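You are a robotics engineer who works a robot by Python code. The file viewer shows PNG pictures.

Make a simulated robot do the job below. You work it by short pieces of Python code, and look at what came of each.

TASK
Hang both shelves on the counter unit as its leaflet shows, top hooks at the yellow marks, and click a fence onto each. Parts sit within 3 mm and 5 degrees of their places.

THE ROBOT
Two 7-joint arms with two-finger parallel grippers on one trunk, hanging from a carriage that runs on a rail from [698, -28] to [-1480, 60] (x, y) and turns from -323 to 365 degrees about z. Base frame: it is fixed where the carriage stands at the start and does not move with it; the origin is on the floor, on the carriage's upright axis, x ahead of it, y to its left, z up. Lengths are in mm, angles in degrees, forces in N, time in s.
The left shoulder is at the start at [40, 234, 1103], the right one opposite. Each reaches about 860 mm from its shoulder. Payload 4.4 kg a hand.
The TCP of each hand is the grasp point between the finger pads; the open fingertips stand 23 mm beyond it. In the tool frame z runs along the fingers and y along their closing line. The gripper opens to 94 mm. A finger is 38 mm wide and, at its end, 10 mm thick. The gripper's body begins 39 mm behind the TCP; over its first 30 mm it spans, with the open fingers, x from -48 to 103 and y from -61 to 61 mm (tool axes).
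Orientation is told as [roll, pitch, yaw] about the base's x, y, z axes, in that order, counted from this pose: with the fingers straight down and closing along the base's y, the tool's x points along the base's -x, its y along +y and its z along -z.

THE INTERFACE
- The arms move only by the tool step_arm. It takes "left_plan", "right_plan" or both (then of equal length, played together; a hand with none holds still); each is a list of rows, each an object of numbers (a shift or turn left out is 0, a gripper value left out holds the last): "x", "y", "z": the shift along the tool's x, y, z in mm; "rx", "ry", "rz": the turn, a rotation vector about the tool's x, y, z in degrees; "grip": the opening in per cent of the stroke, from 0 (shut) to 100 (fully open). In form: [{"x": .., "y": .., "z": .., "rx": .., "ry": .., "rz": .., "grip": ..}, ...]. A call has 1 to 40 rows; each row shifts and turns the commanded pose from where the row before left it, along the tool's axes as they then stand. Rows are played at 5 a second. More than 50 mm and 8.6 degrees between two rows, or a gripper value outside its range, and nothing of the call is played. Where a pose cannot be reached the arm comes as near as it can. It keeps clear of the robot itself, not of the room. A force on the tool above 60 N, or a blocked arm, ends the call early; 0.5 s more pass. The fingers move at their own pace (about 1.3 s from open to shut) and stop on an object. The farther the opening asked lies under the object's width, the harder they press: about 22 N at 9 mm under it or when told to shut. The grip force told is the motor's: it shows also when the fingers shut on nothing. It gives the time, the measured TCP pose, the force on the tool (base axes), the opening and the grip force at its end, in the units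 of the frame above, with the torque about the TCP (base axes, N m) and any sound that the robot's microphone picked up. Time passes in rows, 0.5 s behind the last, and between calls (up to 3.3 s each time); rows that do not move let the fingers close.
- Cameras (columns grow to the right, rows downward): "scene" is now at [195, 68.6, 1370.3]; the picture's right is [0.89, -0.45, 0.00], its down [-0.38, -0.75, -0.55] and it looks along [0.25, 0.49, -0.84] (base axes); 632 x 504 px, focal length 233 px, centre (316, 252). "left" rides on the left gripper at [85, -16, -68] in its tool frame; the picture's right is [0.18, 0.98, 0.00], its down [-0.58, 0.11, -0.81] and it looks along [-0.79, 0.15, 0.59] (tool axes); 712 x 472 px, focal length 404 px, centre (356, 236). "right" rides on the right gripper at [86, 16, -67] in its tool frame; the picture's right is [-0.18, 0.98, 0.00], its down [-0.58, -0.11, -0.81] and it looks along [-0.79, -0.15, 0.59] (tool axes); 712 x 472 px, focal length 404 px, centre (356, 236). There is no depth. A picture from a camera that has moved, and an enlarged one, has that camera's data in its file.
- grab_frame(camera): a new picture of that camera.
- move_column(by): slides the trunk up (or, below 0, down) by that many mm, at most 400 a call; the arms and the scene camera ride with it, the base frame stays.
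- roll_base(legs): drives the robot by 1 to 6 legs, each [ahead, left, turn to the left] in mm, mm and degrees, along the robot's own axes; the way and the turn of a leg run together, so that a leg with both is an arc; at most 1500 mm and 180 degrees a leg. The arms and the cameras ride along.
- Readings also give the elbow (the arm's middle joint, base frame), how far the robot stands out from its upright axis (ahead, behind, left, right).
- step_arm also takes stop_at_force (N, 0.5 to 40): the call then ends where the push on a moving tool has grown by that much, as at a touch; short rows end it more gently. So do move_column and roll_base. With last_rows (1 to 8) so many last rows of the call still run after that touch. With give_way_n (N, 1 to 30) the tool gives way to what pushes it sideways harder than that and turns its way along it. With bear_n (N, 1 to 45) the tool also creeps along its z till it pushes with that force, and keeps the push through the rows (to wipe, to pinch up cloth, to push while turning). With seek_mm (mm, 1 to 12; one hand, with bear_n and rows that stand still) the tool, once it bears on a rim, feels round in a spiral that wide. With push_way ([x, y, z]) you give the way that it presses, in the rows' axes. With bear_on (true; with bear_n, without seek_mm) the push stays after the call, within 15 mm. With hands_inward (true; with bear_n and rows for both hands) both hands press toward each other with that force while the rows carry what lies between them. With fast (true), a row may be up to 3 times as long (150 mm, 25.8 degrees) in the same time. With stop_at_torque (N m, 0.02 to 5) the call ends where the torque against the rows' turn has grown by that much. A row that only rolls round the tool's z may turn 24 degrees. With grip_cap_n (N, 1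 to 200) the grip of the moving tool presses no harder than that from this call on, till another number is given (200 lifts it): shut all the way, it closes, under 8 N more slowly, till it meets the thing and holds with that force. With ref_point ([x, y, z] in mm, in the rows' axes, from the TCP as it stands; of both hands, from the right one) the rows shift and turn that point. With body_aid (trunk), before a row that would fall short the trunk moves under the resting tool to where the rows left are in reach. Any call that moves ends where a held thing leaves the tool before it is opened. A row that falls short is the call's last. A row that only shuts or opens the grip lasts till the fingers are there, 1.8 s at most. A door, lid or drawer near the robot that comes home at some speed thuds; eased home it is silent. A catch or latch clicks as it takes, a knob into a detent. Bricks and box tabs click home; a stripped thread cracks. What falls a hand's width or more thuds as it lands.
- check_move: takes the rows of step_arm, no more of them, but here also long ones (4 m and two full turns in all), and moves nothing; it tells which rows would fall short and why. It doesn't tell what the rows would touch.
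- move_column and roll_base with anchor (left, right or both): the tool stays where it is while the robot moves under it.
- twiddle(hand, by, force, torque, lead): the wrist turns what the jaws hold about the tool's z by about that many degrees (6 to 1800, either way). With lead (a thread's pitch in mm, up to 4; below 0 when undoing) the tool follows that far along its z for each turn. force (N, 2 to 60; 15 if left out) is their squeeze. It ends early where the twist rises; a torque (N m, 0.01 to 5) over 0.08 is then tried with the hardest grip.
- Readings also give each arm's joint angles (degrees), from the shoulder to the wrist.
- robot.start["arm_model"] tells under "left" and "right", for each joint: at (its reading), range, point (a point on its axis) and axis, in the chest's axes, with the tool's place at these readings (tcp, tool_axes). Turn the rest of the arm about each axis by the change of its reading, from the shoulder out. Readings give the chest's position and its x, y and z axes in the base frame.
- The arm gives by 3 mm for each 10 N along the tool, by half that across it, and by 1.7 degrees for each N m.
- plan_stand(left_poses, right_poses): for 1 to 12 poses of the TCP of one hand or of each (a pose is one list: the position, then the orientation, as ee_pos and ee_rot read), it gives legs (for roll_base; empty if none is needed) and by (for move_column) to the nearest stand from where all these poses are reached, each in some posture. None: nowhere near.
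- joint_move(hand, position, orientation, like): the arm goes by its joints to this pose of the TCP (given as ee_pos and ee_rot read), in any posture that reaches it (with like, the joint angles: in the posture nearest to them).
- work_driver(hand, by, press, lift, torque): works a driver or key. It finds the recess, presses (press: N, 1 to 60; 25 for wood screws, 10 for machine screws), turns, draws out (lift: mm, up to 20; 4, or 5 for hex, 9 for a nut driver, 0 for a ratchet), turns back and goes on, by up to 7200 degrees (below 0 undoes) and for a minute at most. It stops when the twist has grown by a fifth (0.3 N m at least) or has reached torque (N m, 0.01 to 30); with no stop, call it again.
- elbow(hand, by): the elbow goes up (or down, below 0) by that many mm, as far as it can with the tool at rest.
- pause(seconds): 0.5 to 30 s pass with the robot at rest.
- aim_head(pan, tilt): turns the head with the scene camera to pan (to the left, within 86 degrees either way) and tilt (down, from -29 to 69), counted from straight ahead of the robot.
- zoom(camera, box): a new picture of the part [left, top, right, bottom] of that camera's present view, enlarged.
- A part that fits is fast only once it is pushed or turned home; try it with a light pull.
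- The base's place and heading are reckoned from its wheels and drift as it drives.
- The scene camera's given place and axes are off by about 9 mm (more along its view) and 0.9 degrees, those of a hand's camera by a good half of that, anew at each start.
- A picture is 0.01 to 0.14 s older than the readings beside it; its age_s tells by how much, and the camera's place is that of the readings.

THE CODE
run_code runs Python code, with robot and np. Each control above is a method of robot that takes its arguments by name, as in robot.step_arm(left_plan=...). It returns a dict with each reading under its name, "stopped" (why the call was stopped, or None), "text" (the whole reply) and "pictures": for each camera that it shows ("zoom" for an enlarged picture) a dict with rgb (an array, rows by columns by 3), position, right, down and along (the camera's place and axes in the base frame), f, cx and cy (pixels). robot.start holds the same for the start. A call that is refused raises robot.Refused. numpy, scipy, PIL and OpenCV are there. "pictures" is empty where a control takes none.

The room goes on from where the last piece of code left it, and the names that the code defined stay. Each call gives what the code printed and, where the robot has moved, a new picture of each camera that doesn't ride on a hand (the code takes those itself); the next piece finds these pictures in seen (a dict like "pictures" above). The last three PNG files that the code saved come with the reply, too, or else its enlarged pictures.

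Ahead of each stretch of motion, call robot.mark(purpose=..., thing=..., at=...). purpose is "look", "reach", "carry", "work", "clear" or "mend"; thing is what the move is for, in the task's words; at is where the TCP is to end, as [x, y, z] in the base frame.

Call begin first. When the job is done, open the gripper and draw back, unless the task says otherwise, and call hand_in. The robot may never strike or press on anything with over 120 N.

Request:
begin()

```text
The code runs in /workdir/runs/start0.
clock: 0.0
left_ee_pos: [295.9, 424.0, 1287.9]
left_ee_rot: [-0.1, 0.0, 0.0]
left_force: [-0.2, 1.0, -0.3]
left_torque: [-0.01, -0.03, 0.01]
left_finger_gap: 94.1
left_finger_force: 0.0
left_joint angles: [14.9, 127.1, 16.6, 106.1, 136.1, -106.6, 23.9]
left_elbow: [8.4, 527.3, 1336.0]
right_ee_pos: [576.4, 91.5, 1255.9]
right_ee_rot: [0.0, 0.0, 0.1]
right_force: [0.2, 0.5, -0.3]
right_torque: [-0.03, 0.04, -0.01]
right_finger_gap: 94.1
right_finger_force: 0.2
right_joint angles: [120.5, -21.0, -90.5, 14.2, -70.7, 114.3, -140.7]
right_elbow: [328.1, -73.4, 1275.3]
trunk travel left (down, up): [-240.0, 530.0]
robot x, y, heading: [1.1, 3.9, -0.1]
stands out: [632.0, 94.0, 610.0, 308.0]
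chest position: [0.0, 0.6, 1103.4]
chest axes: [[1.0, 0.0, 0.0], [0.0, 1.0, 0.0], [0.0, 0.0, 1.0]]
head pan, tilt: [63.0, 56.9]
at 0 s; pictures: scene
```

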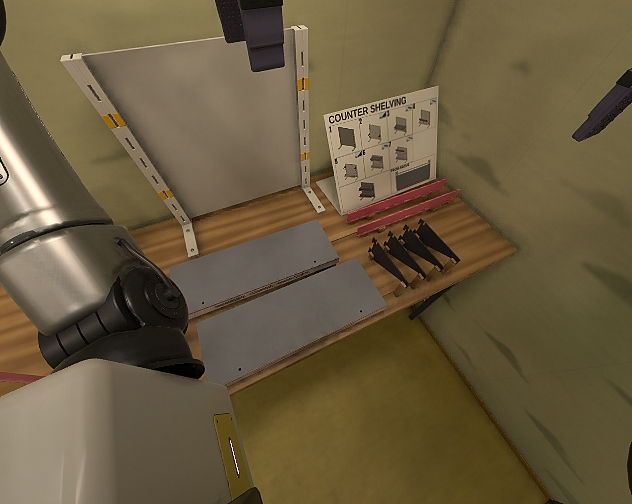

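```python
import json
s=robot.start
for k,v in s.items():
    if k not in('pictures','text'): print(k, v)
p=s['pictures']['scene']
print({k:v for k,v in p.items() if k!='rgb'})
z=robot.zoom(camera='scene',box=[315,80,455,220])
print(z['text'])
```

```text
stopped None
clock 0.0
left_ee_pos [295.9, 424.0, 1287.9]
left_ee_rot [-0.1, 0.0, 0.0]
left_force [-0.2, 1.0, -0.3]
left_torque [-0.01, -0.03, 0.01]
left_finger_gap 94.1
left_finger_force 0.0
left_joint angles [14.9, 127.1, 16.6, 106.1, 136.1, -106.6, 23.9]
left_elbow [8.4, 527.3, 1336.0]
right_ee_pos [576.4, 91.5, 1255.9]
right_ee_rot [0.0, 0.0, 0.1]
right_force [0.2, 0.5, -0.3]
right_torque [-0.03, 0.04, -0.01]
right_finger_gap 94.1
right_finger_force 0.2
right_joint angles [120.5, -21.0, -90.5, 14.2, -70.7, 114.3, -140.7]
right_elbow [328.1, -73.4, 1275.3]
trunk travel left (down, up) [-240.0, 530.0]
robot x, y, heading [1.1, 3.9, -0.1]
stands out [632.0, 94.0, 610.0, 308.0]
chest position [0.0, 0.6, 1103.4]
chest axes [[1.0, 0.0, 0.0], [0.0, 1.0, 0.0], [0.0, 0.0, 1.0]]
head pan, tilt [63.0, 56.9]
arm_model {'left': {'at': [14.9, 127.12, 16.61, 106.09, 136.08, -106.6, 23.89], 'range': [[-66.0, 170.0], [-23.0, 147.0], [-147.0, 147.0], [2.0, 144.0], [-164.0, 164.0], [-115.0, 115.0], [-172.0, 172.0]], 'point': [[40.0, 161.4, 0.0], [40.0, 234.4, 0.0], [22.6, 323.9, 65.5], [9.0, 527.6, 233.0], [103.2, 509.8, 284.4], [297.2, 424.2, 347.9], [297.2, 424.1, 292.9]], 'axis': [[0.0, -1.0, 0.0], [0.9664, 0.0, 0.2571], [0.1551, -0.7974, -0.5832], [0.4726, 0.5783, -0.665], [-0.8765, 0.3867, -0.2867], [-0.4038, -0.9148, 0.0006], [-0.0007, 0.001, 1.0]], 'slides': [False, False, False, False, False, False, False], 'tcp': [297.3, 424.0, 185.9], 'tool_axes': [[-1.0, -0.0013, -0.0007], [-0.0013, 1.0, -0.001], [0.0007, -0.001, -1.0]]},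 'right': {'at': [120.51, -21.04, -90.53, 14.17, -70.72, 114.33, -140.74], 'range': [[-66.0, 170.0], [-23.0, 147.0], [-147.0, 147.0], [2.0, 144.0], [-164.0, 164.0], [-115.0, 115.0], [-172.0, 172.0]], 'point': [[40.0, -161.4, 0.0], [40.0, -234.3, 0.0], [130.3, -194.0, 53.3], [331.6, -70.7, 171.5], [420.4, -36.2, 223.9], [576.5, 91.4, 315.3], [576.5, 91.4, 260.3]], 'axis': [[0.0, -1.0, 0.0], [0.5077, 0.0, -0.8615], [0.8041, 0.3589, 0.4739], [-0.5106, 0.0086, 0.8598], [0.7051, 0.5765, 0.4129], [-0.6331, 0.7741, 0.0003], [0.0005, 0.0008, -1.0]], 'slides': [False, False, False, False, False, False, False], 'tcp': [576.6, 91.5, 153.3], 'tool_axes': [[-1.0, -0.0003, -0.0005], [-0.0003, 1.0, 0.0008], [0.0005, 0.0008, -1.0]]}}
{'position': array([ 195. ,   68.6, 1370.3]), 'right': array([ 0.891, -0.454,  0.   ]), 'down': array([-0.3805, -0.7468, -0.5454]), 'along': array([ 0.2476,  0.4859, -0.8382]), 'f': 232.9, 'cx': 316.0, 'cy': 252.0, 'age_s': 0.088}
3.60 times; it has an f, cx and cy of its own
at 0 s; pictures: 002_zoom.png
```

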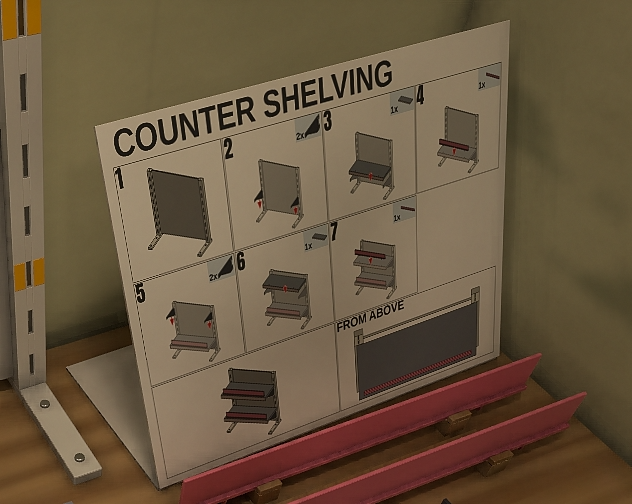

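```python
from PIL import Image
import cv2
def sv(a,name,scale=1):
    im=Image.fromarray(a)
    if scale!=1: im=im.resize((int(im.width*scale),int(im.height*scale)),Image.LANCZOS)
    im.save(name)
def zm(cam,box,name=None,scale=1):
    z=robot.zoom(camera=cam,box=box)
    P=z['pictures']['zoom']
    if name: sv(P['rgb'],name,scale)
    return P
a=zm('scene',[332,106,394,156],'a.png',1.5)
b=zm('scene',[385,96,447,146],'b.png',1.5)
c=zm('scene',[375,150,447,200],'c.png',1.5)
print(a['rgb'].shape,a['f'])
```

```text
(504, 632, 3) 2348.1
at 0 s; pictures: a.png, b.png, c.png
```

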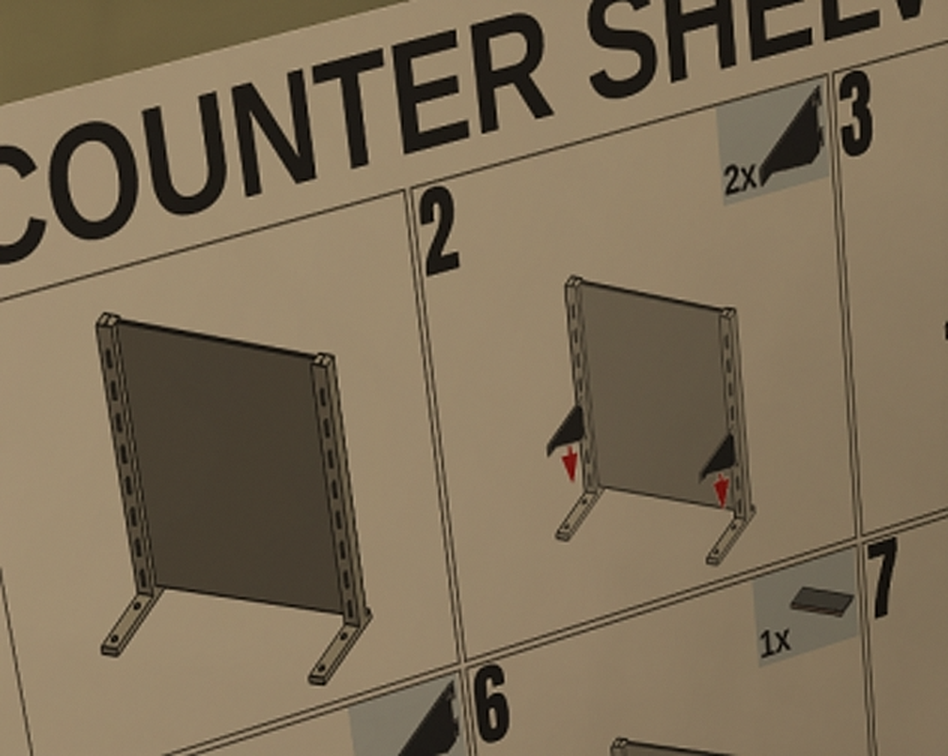

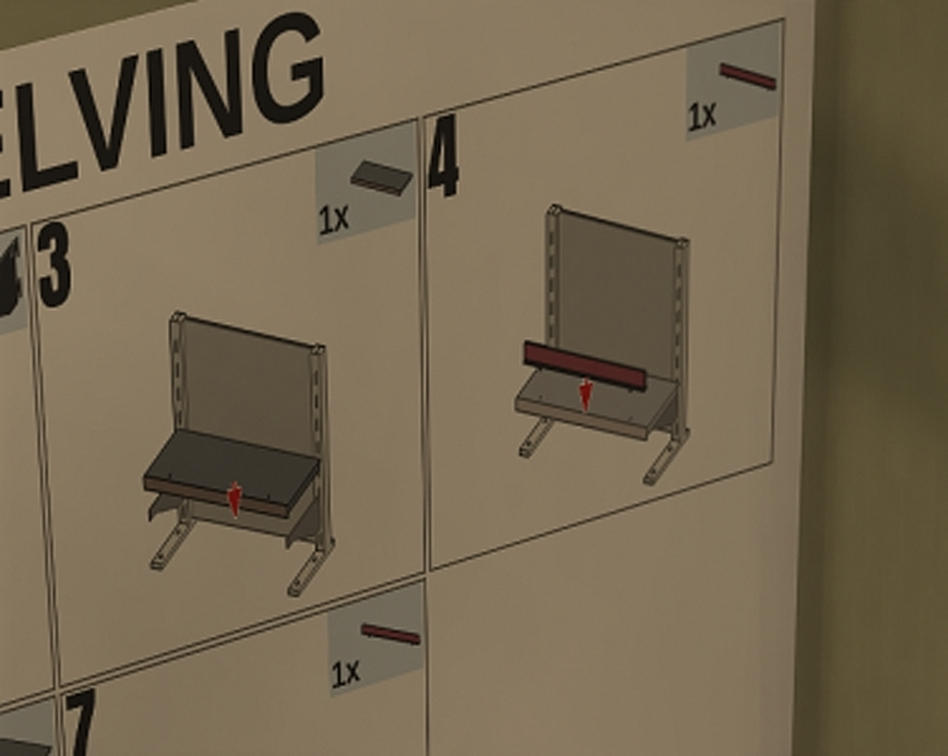

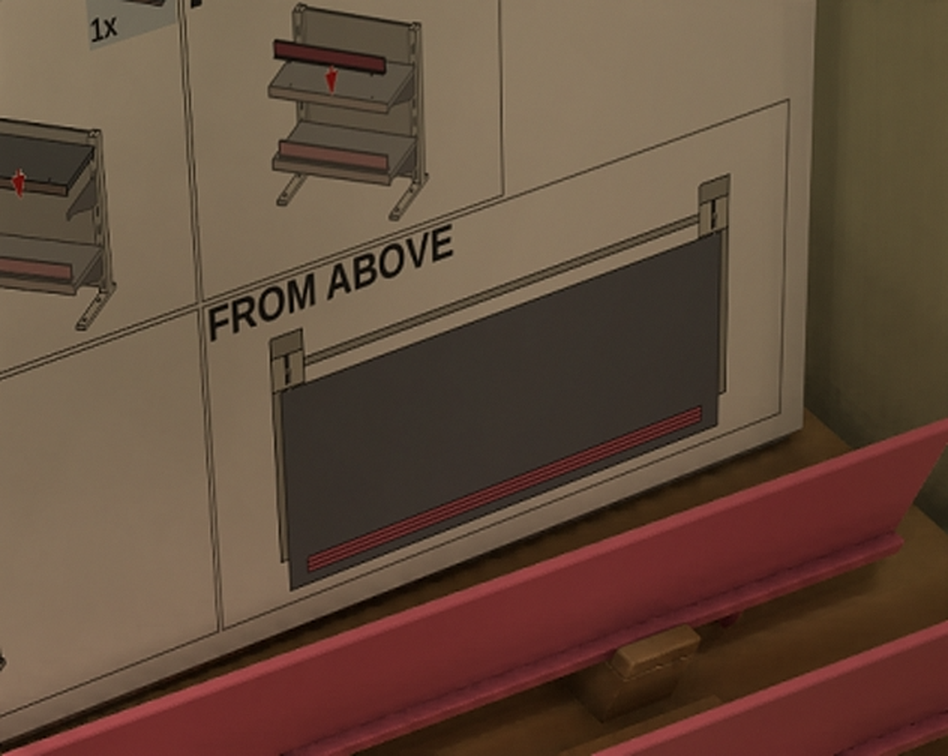

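```python
a=zm('scene',[360,205,470,305],'a.png',1.7)
b=zm('scene',[335,165,475,255],'b.png',1.7)
c=zm('scene',[150,200,400,400],'c.png',1.7)
```

```text
at 0 s; pictures: a.png, b.png, c.png
```

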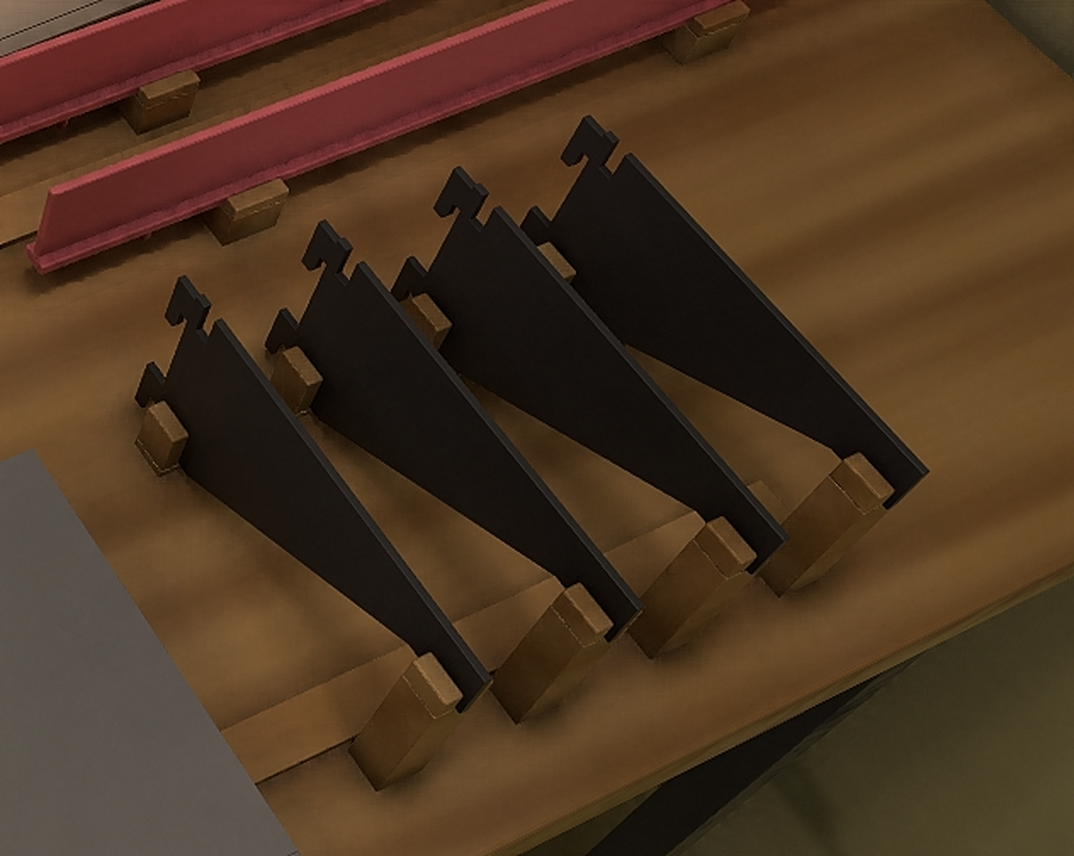

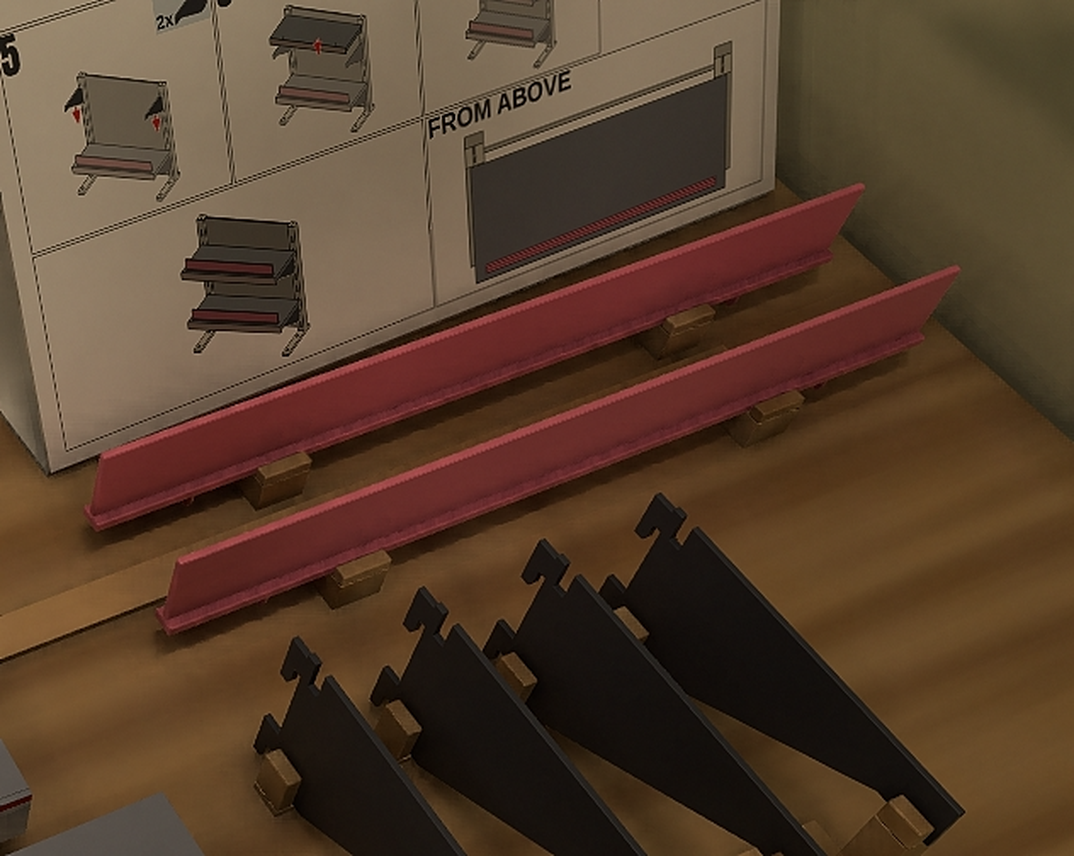

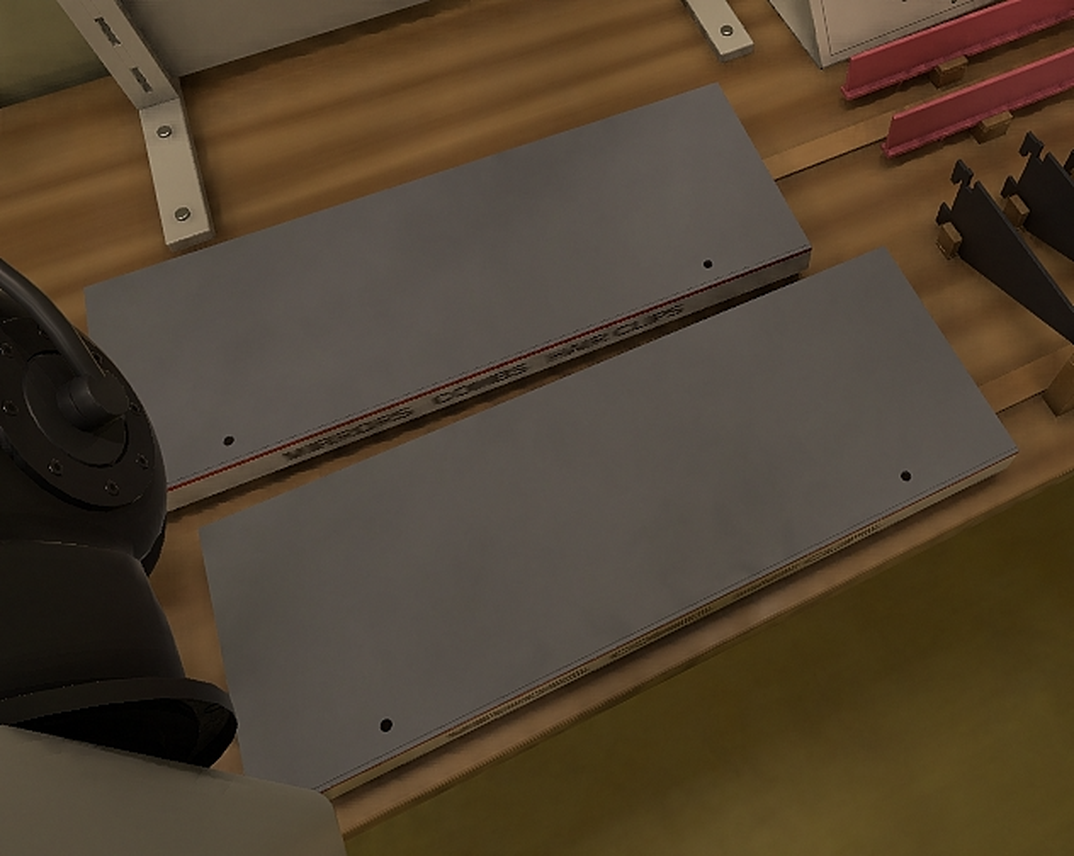

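```python
a=zm('scene',[45,40,225,270],'a.png',1.7)
L=robot.grab_frame(camera='left')['pictures']['left']; sv(L['rgb'],'b.png',1.5)
R=robot.grab_frame(camera='right')['pictures']['right']; sv(R['rgb'],'c.png',1.5)
for P in (L,R): print({k:v for k,v in P.items() if k!='rgb'})
```

```text
{'position': array([ 210.9,  406.4, 1357.9]), 'right': array([-1.848e-01,  9.828e-01, -9.000e-04]), 'down': array([0.5806, 0.11  , 0.8067]), 'along': array([ 0.793 ,  0.1486, -0.5909]), 'f': 403.5, 'cx': 356.0, 'cy': 236.0, 'age_s': 0.08}
{'position': array([ 489.3,  106.7, 1324.8]), 'right': array([0.1829, 0.9832, 0.0013]), 'down': array([ 0.5813, -0.1092,  0.8063]), 'along': array([ 0.7929, -0.1467, -0.5914]), 'f': 403.5, 'cx': 356.0, 'cy': 236.0, 'age_s': 0.094}
at 0 s; pictures: a.png, b.png, c.png
```

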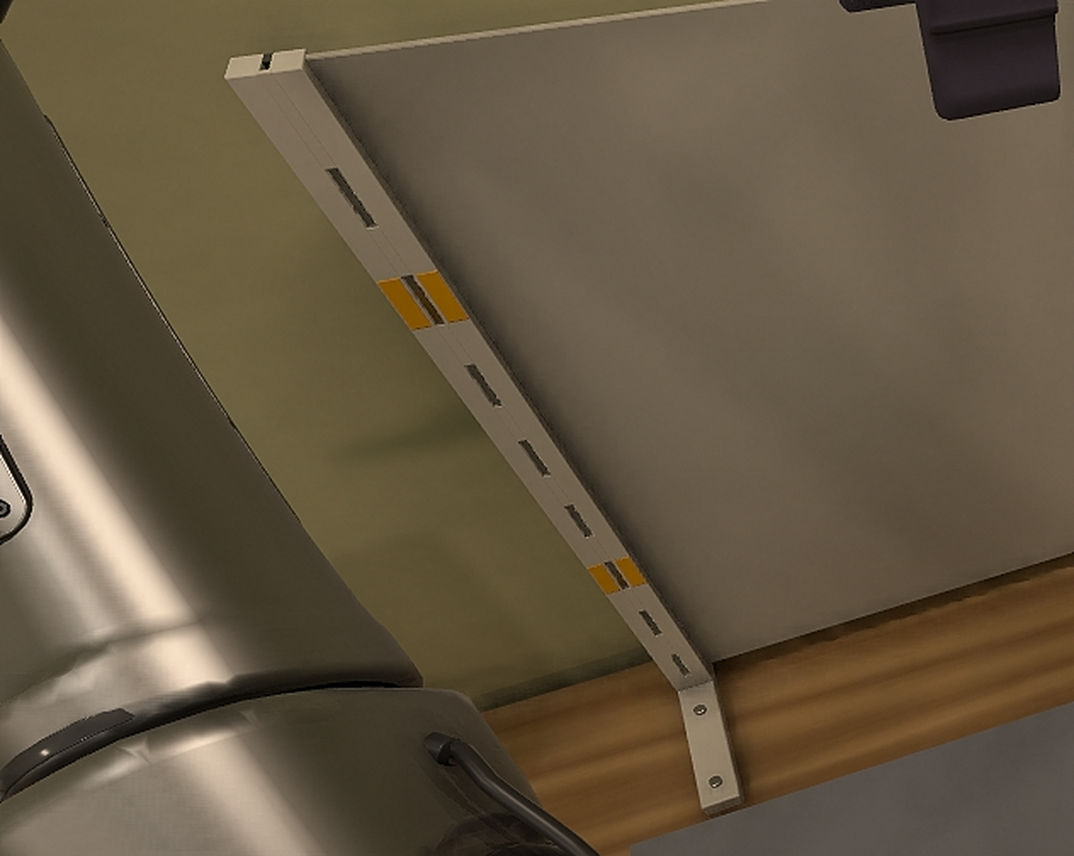

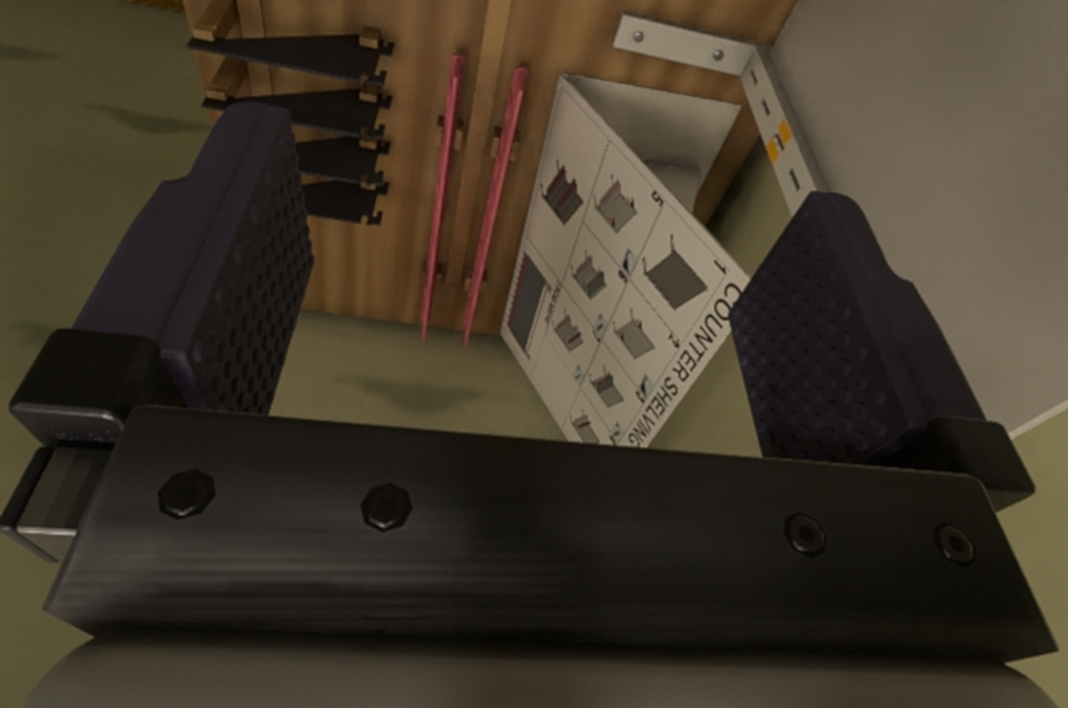

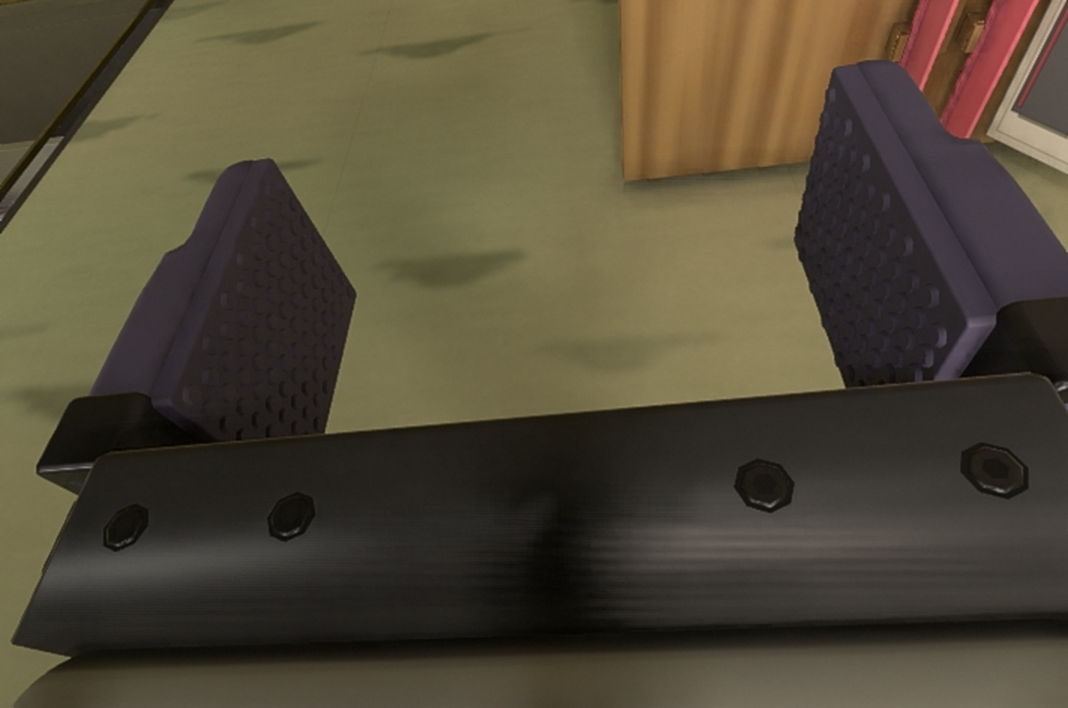

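```python
import pickle
def ray(P,u,v):
    d=np.array(P['along'])+np.array(P['right'])*(u-P['cx'])/P['f']+np.array(P['down'])*(v-P['cy'])/P['f']
    return np.array(P['position'],float),d/np.linalg.norm(d)
def tri(*obs):
    A=np.zeros((3,3));b=np.zeros(3);rs=[]
    for P,u,v in obs:
        o,d=ray(P,u,v);M=np.eye(3)-np.outer(d,d);A+=M;b+=M@o;rs.append((o,M))
    x=np.linalg.solve(A,b)
    return x,[round(float(np.linalg.norm(M@(x-o))),1) for o,M in rs]
def onplane(P,u,v,p0,n):
    o,d=ray(P,u,v);n=np.array(n,float);return o+d*((np.array(p0)-o)@n)/(d@n)
def onz(P,u,v,z): return onplane(P,u,v,[0,0,z],[0,0,1])
def proj(P,x):
    M=np.array([P['right'],P['down'],P['along']]).T
    c=np.linalg.solve(M,np.array(x,float)-P['position']);return np.array([P['cx']+P['f']*c[0]/c[2],P['cy']+P['f']*c[1]/c[2]])
np.set_printoptions(precision=2,suppress=True,linewidth=160)
S0=s['pictures']['scene']
ZL1=zm('left',[110,0,290,160],'a.png',1.5)
ZL2=zm('left',[390,0,570,160],'b.png',1.5)
ZS1=zm('scene',[0,220,200,420],'c.png',1.5)
```

```text
at 0 s; pictures: a.png, b.png, c.png
```

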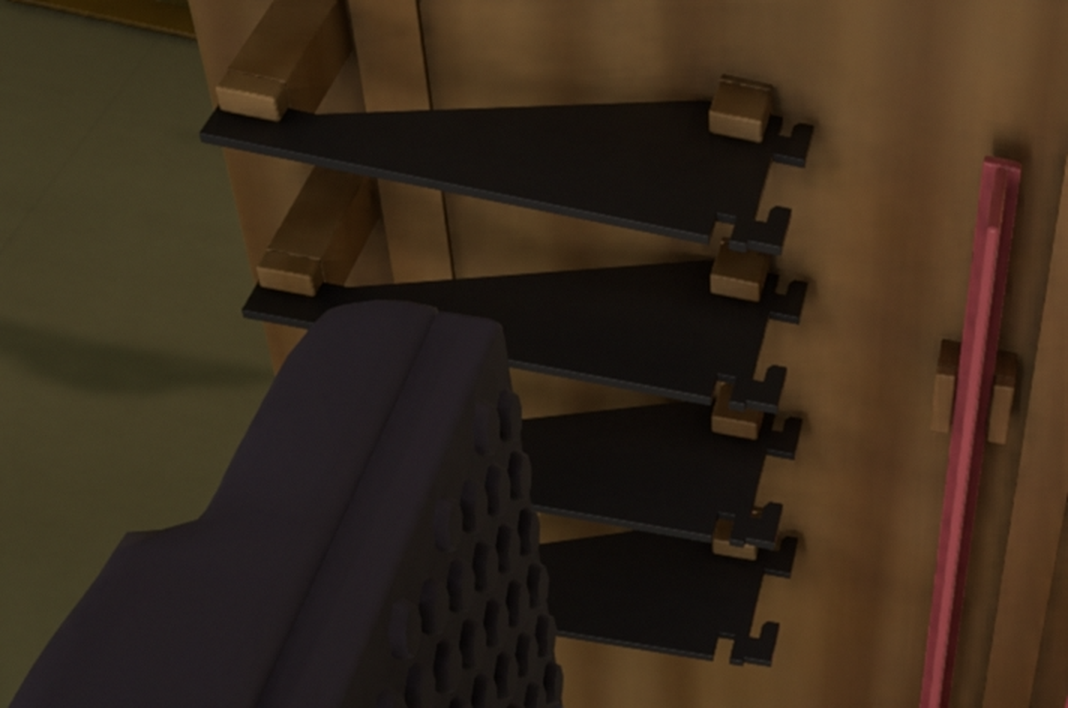

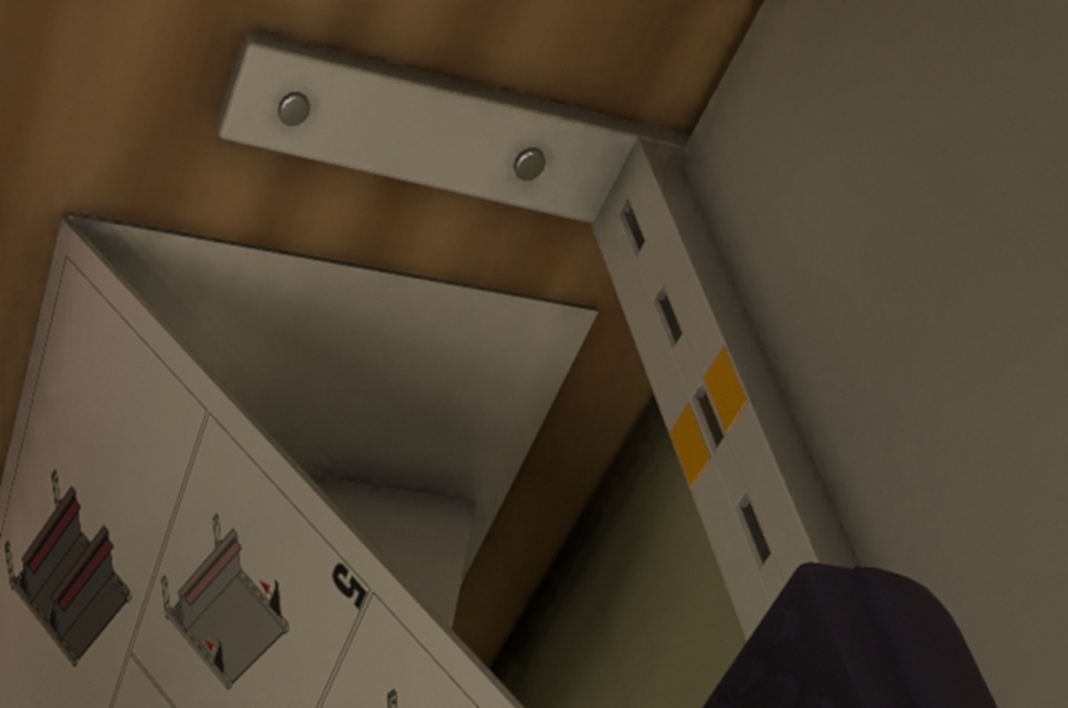

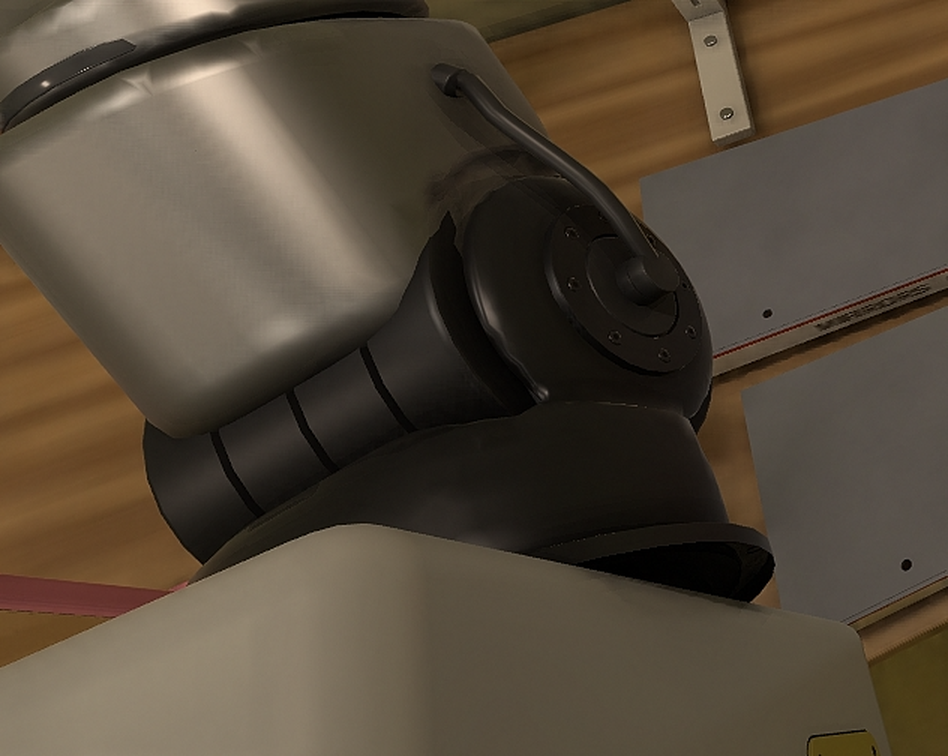

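```python
ZSb=zm('scene',[360,205,470,305]); ZSf=zm('scene',[335,165,475,255]); ZSs=zm('scene',[150,200,400,400]); ZSl=zm('scene',[45,40,225,270]); ZSr=zm('scene',[315,80,455,220])
ZSu=zm('scene',[270,15,350,220],'a.png',2)
def T(*o):
    return tri(*[(P,u/sc,v/sc) for P,sc,u,v in o])
print('b1 tip',T((ZSb,1.7,489,681),(ZL1,1.5,203,137)))
print('b1 notch',T((ZSb,1.7,220,322),(ZL1,1.5,706,240)))
print('b1 hook',T((ZSb,1.7,184,277),(ZL1,1.5,781,250)))
print('b1 lowhook',T((ZSb,1.7,153,363),(ZL1,1.5,804,164)))
print('b2 tip',T((ZSb,1.7,640,608),(ZL1,1.5,245,315)))
print('b2 hook',T((ZSb,1.7,325,222),(ZL1,1.5,777,410)))
print('b3 hook',T((ZSb,1.7,460,168),(ZL1,1.5,775,545)))
print('b4 hook',T((ZSb,1.7,589,117),(ZL1,1.5,771,664)))
print('screw f',T((ZSr,1,80,457),(ZL2,1.5,293,108)))
print('screw b',T((ZSr,1,44,404),(ZL2,1.5,529,163)))
print('yellow slot',T((ZSr,1,30,275),(ZL2,1.5,709,416)))
print('leaflet corner',T((ZSr,1,160,488),(ZL2,1.5,66,215)))
print('fence1 top end',T((ZSf,1.7,180,560),(ZL1,1.5,992,228)))
print('fence1 top far',T((ZSf,1.7,958,268),(L,1.5,424,340)))
print('fence2 top end',T((ZSf,1.7,103,455),(L,1.5,520,90)))
print('fence2 top far',T((ZSf,1.7,863,185),(L,1.5,466,346)))
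```

```text
b1 tip (array([501.13, 178.32, 870.03]), [3.6, 3.6])
b1 notch (array([505.57, 311.62, 870.46]), [3.7, 3.7])
b1 hook (array([506.7 , 332.19, 867.9 ]), [3.3, 3.3])
b1 lowhook (array([506.32, 332.13, 820.23]), [3.4, 3.4])
b2 tip (array([553.94, 176.87, 870.52]), [4.2, 4.2])
b2 hook (array([560.29, 330.31, 867.51]), [3.6, 3.6])
b3 hook (array([613.63, 328.86, 866.88]), [3.6, 3.6])
b4 hook (array([666.18, 326.81, 867.39]), [4.0, 4.0])
screw f (array([454.31, 546.8 , 809.73]), [3.2, 3.2])
screw b (array([455.83, 623.56, 810.51]), [3.8, 3.8])
yellow slot (array([459.89, 655.04, 928.4 ]), [2.7, 2.7])
leaflet corner (array([505.23, 488.23, 800.02]), [2.8, 2.8])
fence1 top end (array([498.51, 390.86, 851.23]), [3.2, 3.2])
fence1 top far (array([884.33, 379.18, 847.33]), [4.7, 4.7])
fence2 top end (array([499.44, 448.08, 852.09]), [2.9, 2.9])
fence2 top far (array([886.31, 437.16, 847.95]), [4.8, 4.8])
at 0 s; pictures: a.png
```

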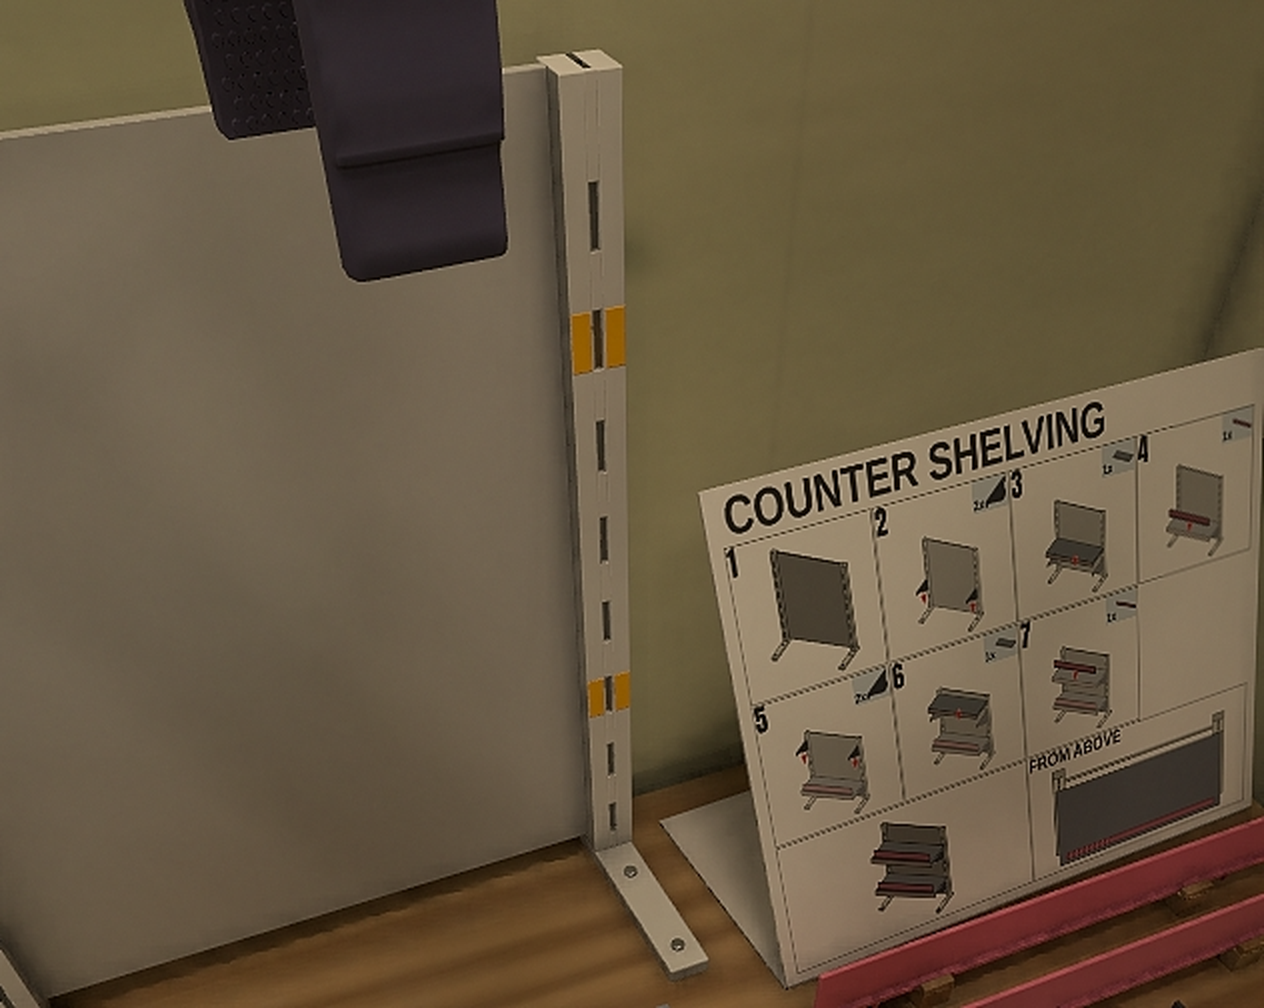

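```python
def Z(P,sc,u,v,z): return onz(P,u/sc,v/sc,z)
print('L screws',Z(ZSs,1.7,182,214,810),Z(ZSs,1.7,165,131,810))
print('R screws',Z(ZSr,1,80,457,810),Z(ZSr,1,44,404,810))
for zz in (820,825):
  print('shelf far',[Z(ZSs,1.7,*q,zz) for q in [(85,287),(719,84),(812,247)]],'holes',[Z(ZSs,1.7,*q,zz) for q in [(229,440),(708,264)]])
  print('shelf near',[Z(ZSs,1.7,*q,zz) for q in [(200,531),(885,249),(1017,451)]],'holes',[Z(ZSs,1.7,*q,zz) for q in [(386,725),(906,476)]])
print('shelf bottom corner',Z(ZSs,1.7,808,270,800),Z(ZSs,1.7,1012,466,800))
print('table', Z(S0,1,518,251,800),Z(S0,1,232,393,800),Z(S0,1,447,183,800),Z(S0,1,140,228,800))
n=np.array([np.sin(np.radians(2)),np.cos(np.radians(2)),0]);p0=np.array([459.9,655,928])
for q in [(594,181),(595,251),(598,311),(599,368),(601,421),(602,472),(604,517),(604,561),(606,602),(607,641),(609,677),(609,712),(611,744),(611,775),(613,803),(613,831),(589,72),(613,846)]:
    print('R',onplane(ZSu,q[0]/2,q[1]/2,p0,n))
for q in [(334,169),(372,226),(406,276),(440,324),(470,365),(497,405),(610,562),(625,588),(265,74),(696,686)]:
    print('L',onplane(ZSl,q[0]/1.7,q[1]/1.7,p0,n))
print('leaflet top',T((ZSr,1,96,125),(L,1.5,752,280)))
print('red',Z(S0,1,0,377,805),Z(S0,1,38,378,805))
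```

```text
L screws [ 45.06 561.98 810.  ] [ 48.14 640.04 810.  ]
R screws [450.69 545.49 810.  ] [451.92 622.54 810.  ]
shelf far [array([-17.64, 524.42, 820.  ]), array([415.88, 492.22, 820.  ]), array([406.27, 341.71, 820.  ])] holes [array([ 41.33, 381.08, 820.  ]), array([340.48, 360.88, 820.  ])]
shelf near [array([ 15.8 , 335.62, 820.  ]), array([447.58, 318.96, 820.  ]), array([441.96, 169.55, 820.  ])] holes [array([ 78.42, 196.53, 820.  ]), array([377.29, 186.05, 820.  ])]
shelf far [array([-15.71, 520.28, 825.  ]), array([413.88, 488.37, 825.  ]), array([404.35, 339.23, 825.  ])] holes [array([ 42.72, 378.24, 825.  ]), array([339.16, 358.22, 825.  ])]
shelf near [array([ 17.42, 333.2 , 825.  ]), array([445.28, 316.68, 825.  ]), array([439.71, 168.63, 825.  ])] holes [array([ 79.48, 195.37, 825.  ]), array([375.63, 184.98, 825.  ])]
shelf bottom corner [402.62 337.36 800.  ] [442.79 167.08 800.  ]
table [892.32 133.65 800.  ] [ 46.56 165.01 800.  ] [921.13 449.4  800.  ] [-86.88 729.29 800.  ]
R [ 460.14  654.99 1182.65]
R [ 459.28  655.02 1157.21]
R [ 459.59  655.01 1133.49]
R [ 458.91  655.03 1109.4 ]
R [ 458.82  655.04 1085.27]
R [ 458.21  655.06 1060.47]
R [ 458.29  655.06 1036.96]
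R [ 457.18  655.1  1012.73]
R [457.34 655.09 988.41]
R [456.91 655.1  963.97]
R [457.21 655.09 939.85]
R [456.19 655.13 915.39]
R [456.61 655.11 891.34]
R [455.63 655.15 867.2 ]
R [456.19 655.13 843.74]
R [455.26 655.16 819.61]
R [ 459.81  655.   1218.6 ]
R [454.74 655.18 806.17]
L [  52.8   669.22 1186.14]
L [  51.81  669.25 1161.56]
L [  51.12  669.27 1137.84]
L [  50.98  669.28 1112.8 ]
L [  51.28  669.27 1089.39]
L [  50.54  669.3  1064.88]
L [ 50.83 669.29 943.72]
L [ 48.75 669.36 919.72]
L [  52.31  669.23 1222.59]
L [ 49.01 669.35 808.81]
leaflet top (array([ 498.63,  620.6 , 1056.41]), [0.9, 0.9])
red [-387.6   419.04  805.  ] [-314.69  379.76  805.  ]
at 0 s; pictures: none, as the robot has not moved
```

```python
from scipy.spatial.transform import Rotation as Rot, Slerp
from scipy.optimize import least_squares
AM=s['arm_model']
R0=np.diag([-1.,1.,-1.])
def Rrpy(r): return Rot.from_euler('xyz',r,degrees=True).as_matrix()@R0
def rpy(Rm): return Rot.from_matrix(Rm@R0.T).as_euler('xyz',degrees=True)
def rotv(a,deg):
    a=np.array(a,float);a=a/np.linalg.norm(a);t=np.radians(deg)
    K=np.array([[0,-a[2],a[1]],[a[2],0,-a[0]],[-a[1],a[0],0]]);return np.eye(3)+np.sin(t)*K+(1-np.cos(t))*K@K
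def Rz(d): return rotv([0,0,1],d)
def fk(h,q):
    m=AM[h];Rr=np.eye(3);t=np.zeros(3);pts=[]
    for i in range(7):
        p=np.array(m['point'][i]);pts.append(Rr@p+t)
        Ri=rotv(m['axis'][i],q[i]-m['at'][i]);t=Rr@(p-Ri@p)+t;Rr=Rr@Ri
    return Rr@np.array(m['tcp'])+t,Rr@np.array(m['tool_axes']).T,np.array(pts)
def ik(h,p,Rm,q0,chest,head,w=0.02):
    Rc=Rz(head);pl=Rc.T@(np.array(p)-chest);Rl=Rc.T@Rm
    rg=np.array(AM[h]['range']);q0=np.clip(q0,rg[:,0]+3.1,rg[:,1]-3.1)
    def f(q):
        a,b,_=fk(h,q);return np.r_[a-pl,Rot.from_matrix(b@Rl.T).as_rotvec()*300,w*(q-q0)]
    r=least_squares(f,q0,bounds=(rg[:,0]+3,rg[:,1]-3))
    return r.x,np.linalg.norm(r.fun[:6]),(Rc@fk(h,r.x)[2].T).T+chest
for h in('left','right'):
    print(fk(h,np.zeros(7)))
HD=87.7
def tool(yaw=HD,tilt=0):  # tilt>0: fingers lean forward along the yaw direction
    return Rrpy([0,-tilt,yaw])
print(tool(88,30))
```

```text
(array([  40.  ,  234.34, -862.02]), array([[-1.,  0., -0.],
       [ 0.,  1., -0.],
       [ 0., -0., -1.]]), array([[  40.  ,  161.4 ,    0.  ],
       [  40.  ,  234.4 ,    0.  ],
       [  40.02,  234.43, -112.26],
       [  71.24,  234.43, -374.49],
       [  39.97,  234.39, -478.67],
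       [  40.  ,  234.39, -700.02],
       [  39.98,  234.33, -755.02]]))
(array([  40.3 , -234.29, -861.98]), array([[-1.,  0.,  0.],
       [ 0.,  1., -0.],
       [-0., -0., -1.]]), array([[  40.  , -161.4 ,    0.  ],
       [  40.  , -234.3 ,    0.  ],
       [  40.08, -234.33, -112.33],
       [  71.4 , -234.28, -374.47],
       [  40.15, -234.3 , -478.61],
       [  40.17, -234.3 , -699.98],
       [  40.23, -234.29, -754.98]]))
[[-0.03 -1.    0.02]
 [-0.87  0.03  0.5 ]
 [-0.5   0.   -0.87]]
at 0 s; pictures: none, as the robot has not moved
```

```python
def rail(x): return -28+(698-x)*88/2178
rng=np.random.default_rng(0)
def margin(h,q):
    rg=np.array(AM[h]['range']);return np.minimum(q-rg[:,0],rg[:,1]-q).min()
def best(h,p,Rm,chest,head,n=6):
    out=[]
    rg=np.array(AM[h]['range'])
    for i in range(n):
        q0=np.array([20,45,0,90,0,0,0.])+rng.normal(size=7)*np.array([30,25,40,20,70,60,70])
        q,e,pts=ik(h,p,Rm,q0,chest,head)
        out.append((e>1.5,-margin(h,q) if e<1.5 else e,q,pts))
    out.sort(key=lambda a:a[:2]);return out[0]
for xb,cz in[(270,1250),(270,1350)]:
  ch=np.array([xb,rail(xb),cz])
  print('stand',ch)
  for h,name,p,Rm in [('right','b1',[503,255,858],tool(HD,10)),('right','b4',[664,250,858],tool(HD,10)),('left','b1',[503,255,858],tool(HD,10)),('left','b3',[610,252,858],tool(HD,10)),
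     ('right','RU low',[455,580,925],tool(HD,10)),('right','RU hi',[455,580,1120],tool(HD,10)),('right','LU low',[48,595,925],tool(HD,10)),('left','LU low',[48,595,925],tool(HD,10)),('left','LU hi',[48,595,1120],tool(HD,10)),
     ('right','fence',[692,443,840],tool(HD-90,0)),('right','fence',[692,443,840],tool(HD+90,0)),('right','fence put',[250,530,975],tool(HD-90,0)),('right','fence put',[250,530,975],tool(HD+90,0))]:
    b=best(h,p,Rm,ch,HD,4);print(h,name,b[0],round(b[1],1),b[2].round(0),b[3][3].round(0))
```

```text
stand [ 270.    -10.71 1250.  ]
right b1 False -5.8 [ -11.   32.  -24.  138.   19. -103.   40.] [694. -22. 928.]
right b4 False -12.2 [ 26.  84. -73. 132.  40. -56.  63.] [ 876.   44. 1191.]
left b1 False -5.3 [  26.  -18.  -76.   87.   11. -107.   80.] [186. 189. 940.]
left b3 True 70.6 [  42.  -20.  -90.   80. -148.   92.  -85.] [204. 260. 996.]
right RU low False -15.5 [  44.   20.  -42.   85.   36. -100.   37.] [ 624.  283. 1009.]
right RU hi False -3.0 [  67.   26.  -50.   91.   59. -112.   49.] [ 660.  343. 1135.]
right LU low True 52.8 [ 72. -20. -90.  42.  65. -73.  65.] [ 361.  351. 1146.]
left LU low False -34.0 [  60.   39.  -71.   87. -119.   81. -136.] [-166.  320. 1107.]
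left LU hi False -3.0 [  64.   34.  -44.   93.   60. -112.   41.] [-143.  346. 1130.]
right fence False -3.0 [  24.   -6.   35.   94.  161.  110. -128.] [495. 196. 918.]
right fence False -32.8 [  77.   60. -114.   94.   80.  -56.  -52.] [ 824.  211. 1191.]
right fence put False -29.6 [  87.    7. -105.   79.  -90.   74.  -18.] [ 534.  394. 1225.]
right fence put False -12.1 [  73.    8.  -84.   79. -107.   91.  160.] [ 540.  379. 1143.]
stand [ 270.    -10.71 1350.  ]
right b1 False -21.1 [-22.  10. -10. 123.   4. -89.  14.] [564. -94. 997.]
right b4 False -26.7 [-17.  62. -28. 117.  34. -61.  44.] [ 828.  -21. 1161.]
left b1 False -3.9 [ 14. -19. -68.  73.  -3. -92.  70.] [ 191.  125. 1018.]
left b3 True 72.7 [ 32. -20. -90.  68.  22. -82.  89.] [ 202.  212. 1060.]
right RU low False -27.8 [ 38.  17. -42.  74.  30. -87.  32.] [ 602.  260. 1078.]
right RU hi False -18.8 [ 65.  30. -64.  90.  60. -96.  51.] [ 683.  325. 1221.]
right LU low True 73.0 [ 63. -20. -90.  37.  57. -65.  63.] [ 361.  329. 1193.]
left LU low False -36.3 [  60.   36.  -83.   76. -119.   66. -136.] [-146.  325. 1190.]
left LU hi False -7.3 [  50.   30.  -37.   92.   47. -108.   34.] [-123.  317. 1155.]
right fence False -46.5 [  58.   53. -100.   80. -106.   51.  -56.] [ 796.  215. 1212.]
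right fence False -43.9 [ 28.  49. -51.  80.  56. -71. -67.] [ 776.  151. 1124.]
right fence put False -26.2 [  79.    3. -111.   70.  -93.   66.  -20.] [ 512.  387. 1270.]
right fence put False -27.9 [  74.    5. -101.   70.   78.  -73.  -21.] [ 522.  378. 1238.]
at 0 s; pictures: none, as the robot has not moved
```

```python
print('floor/wall',Z(S0,1,421,319,0),Z(S0,1,553,499,0))
ZSw=zm('scene',[400,150,632,504],'a.png',1.5)
for xb,cz in[(330,1330)]:
  ch=np.array([xb,rail(xb),cz])
  for h,name,p,Rm in [('right','b3',[610,252,858],tool(HD,10)),('right','b4',[664,250,858],tool(HD,10)),('left','b1',[503,255,858],tool(HD,10)),('left','b2',[557,252,858],tool(HD,10)),('left','b2up',[557,252,950],tool(HD,10)),
     ('right','RU low',[455,580,925],tool(HD,10)),('right','RU hi',[455,580,1120],tool(HD,10)),('left','LU low',[48,595,925],tool(HD,10)),('left','LU hi',[48,595,1120],tool(HD,10)),
     ('right','fence put',[250,530,975],tool(HD-90,0)),('right','fence put',[250,530,975],tool(HD+90,0)),('right','fence put',[250,530,1170],tool(HD+90,0))]:
    b=best(h,p,Rm,ch,HD,5);print(h,name,b[0],round(b[1],1),b[2].round(0),b[3][3].round(0))
```

```text
floor/wall [938.38 160.01   0.  ] [ 921.2  -674.39    0.  ]
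right b3 False -18.2 [-17.  39. -23. 126.  20. -84.  38.] [ 787.  -50. 1034.]
right b4 False -19.9 [ 34.  69. -90. 124.  28. -58.  74.] [ 907.   95. 1194.]
left b1 False -14.1 [ 15.  -9. -71.  89.   2. -99.  71.] [189. 139. 980.]
left b2 False -3.9 [  55.  -19. -114.   78. -130.   77.  -69.] [ 258.  307. 1124.]
left b2up False -4.2 [  66.  -19. -109.   90. -122.   84.  -65.] [ 258.  340. 1179.]
right RU low False -31.6 [ 49.  17. -62.  74.  42. -83.  47.] [ 663.  301. 1103.]
right RU hi False -20.2 [ 108.   19. -127.   88.  -79.   57. -117.] [ 678.  363. 1425.]
left LU low False -42.5 [ 51.  40. -66.  77.  57. -73.  34.] [-114.  290. 1150.]
left LU hi False -15.6 [ 58.  43. -49.  91.  60. -99.  35.] [-128.  304. 1193.]
right fence put False -17.8 [  80.   -5. -109.   62.  -91.   69.  -21.] [ 517.  382. 1254.]
right fence put False -14.4 [  71.   -3.  -93.   62. -107.   80.  158.] [ 527.  369. 1204.]
right fence put False -7.3 [  75.   -4.  -67.   73.   67. -108.  -21.] [ 528.  381. 1245.]
at 0 s; pictures: a.png
```

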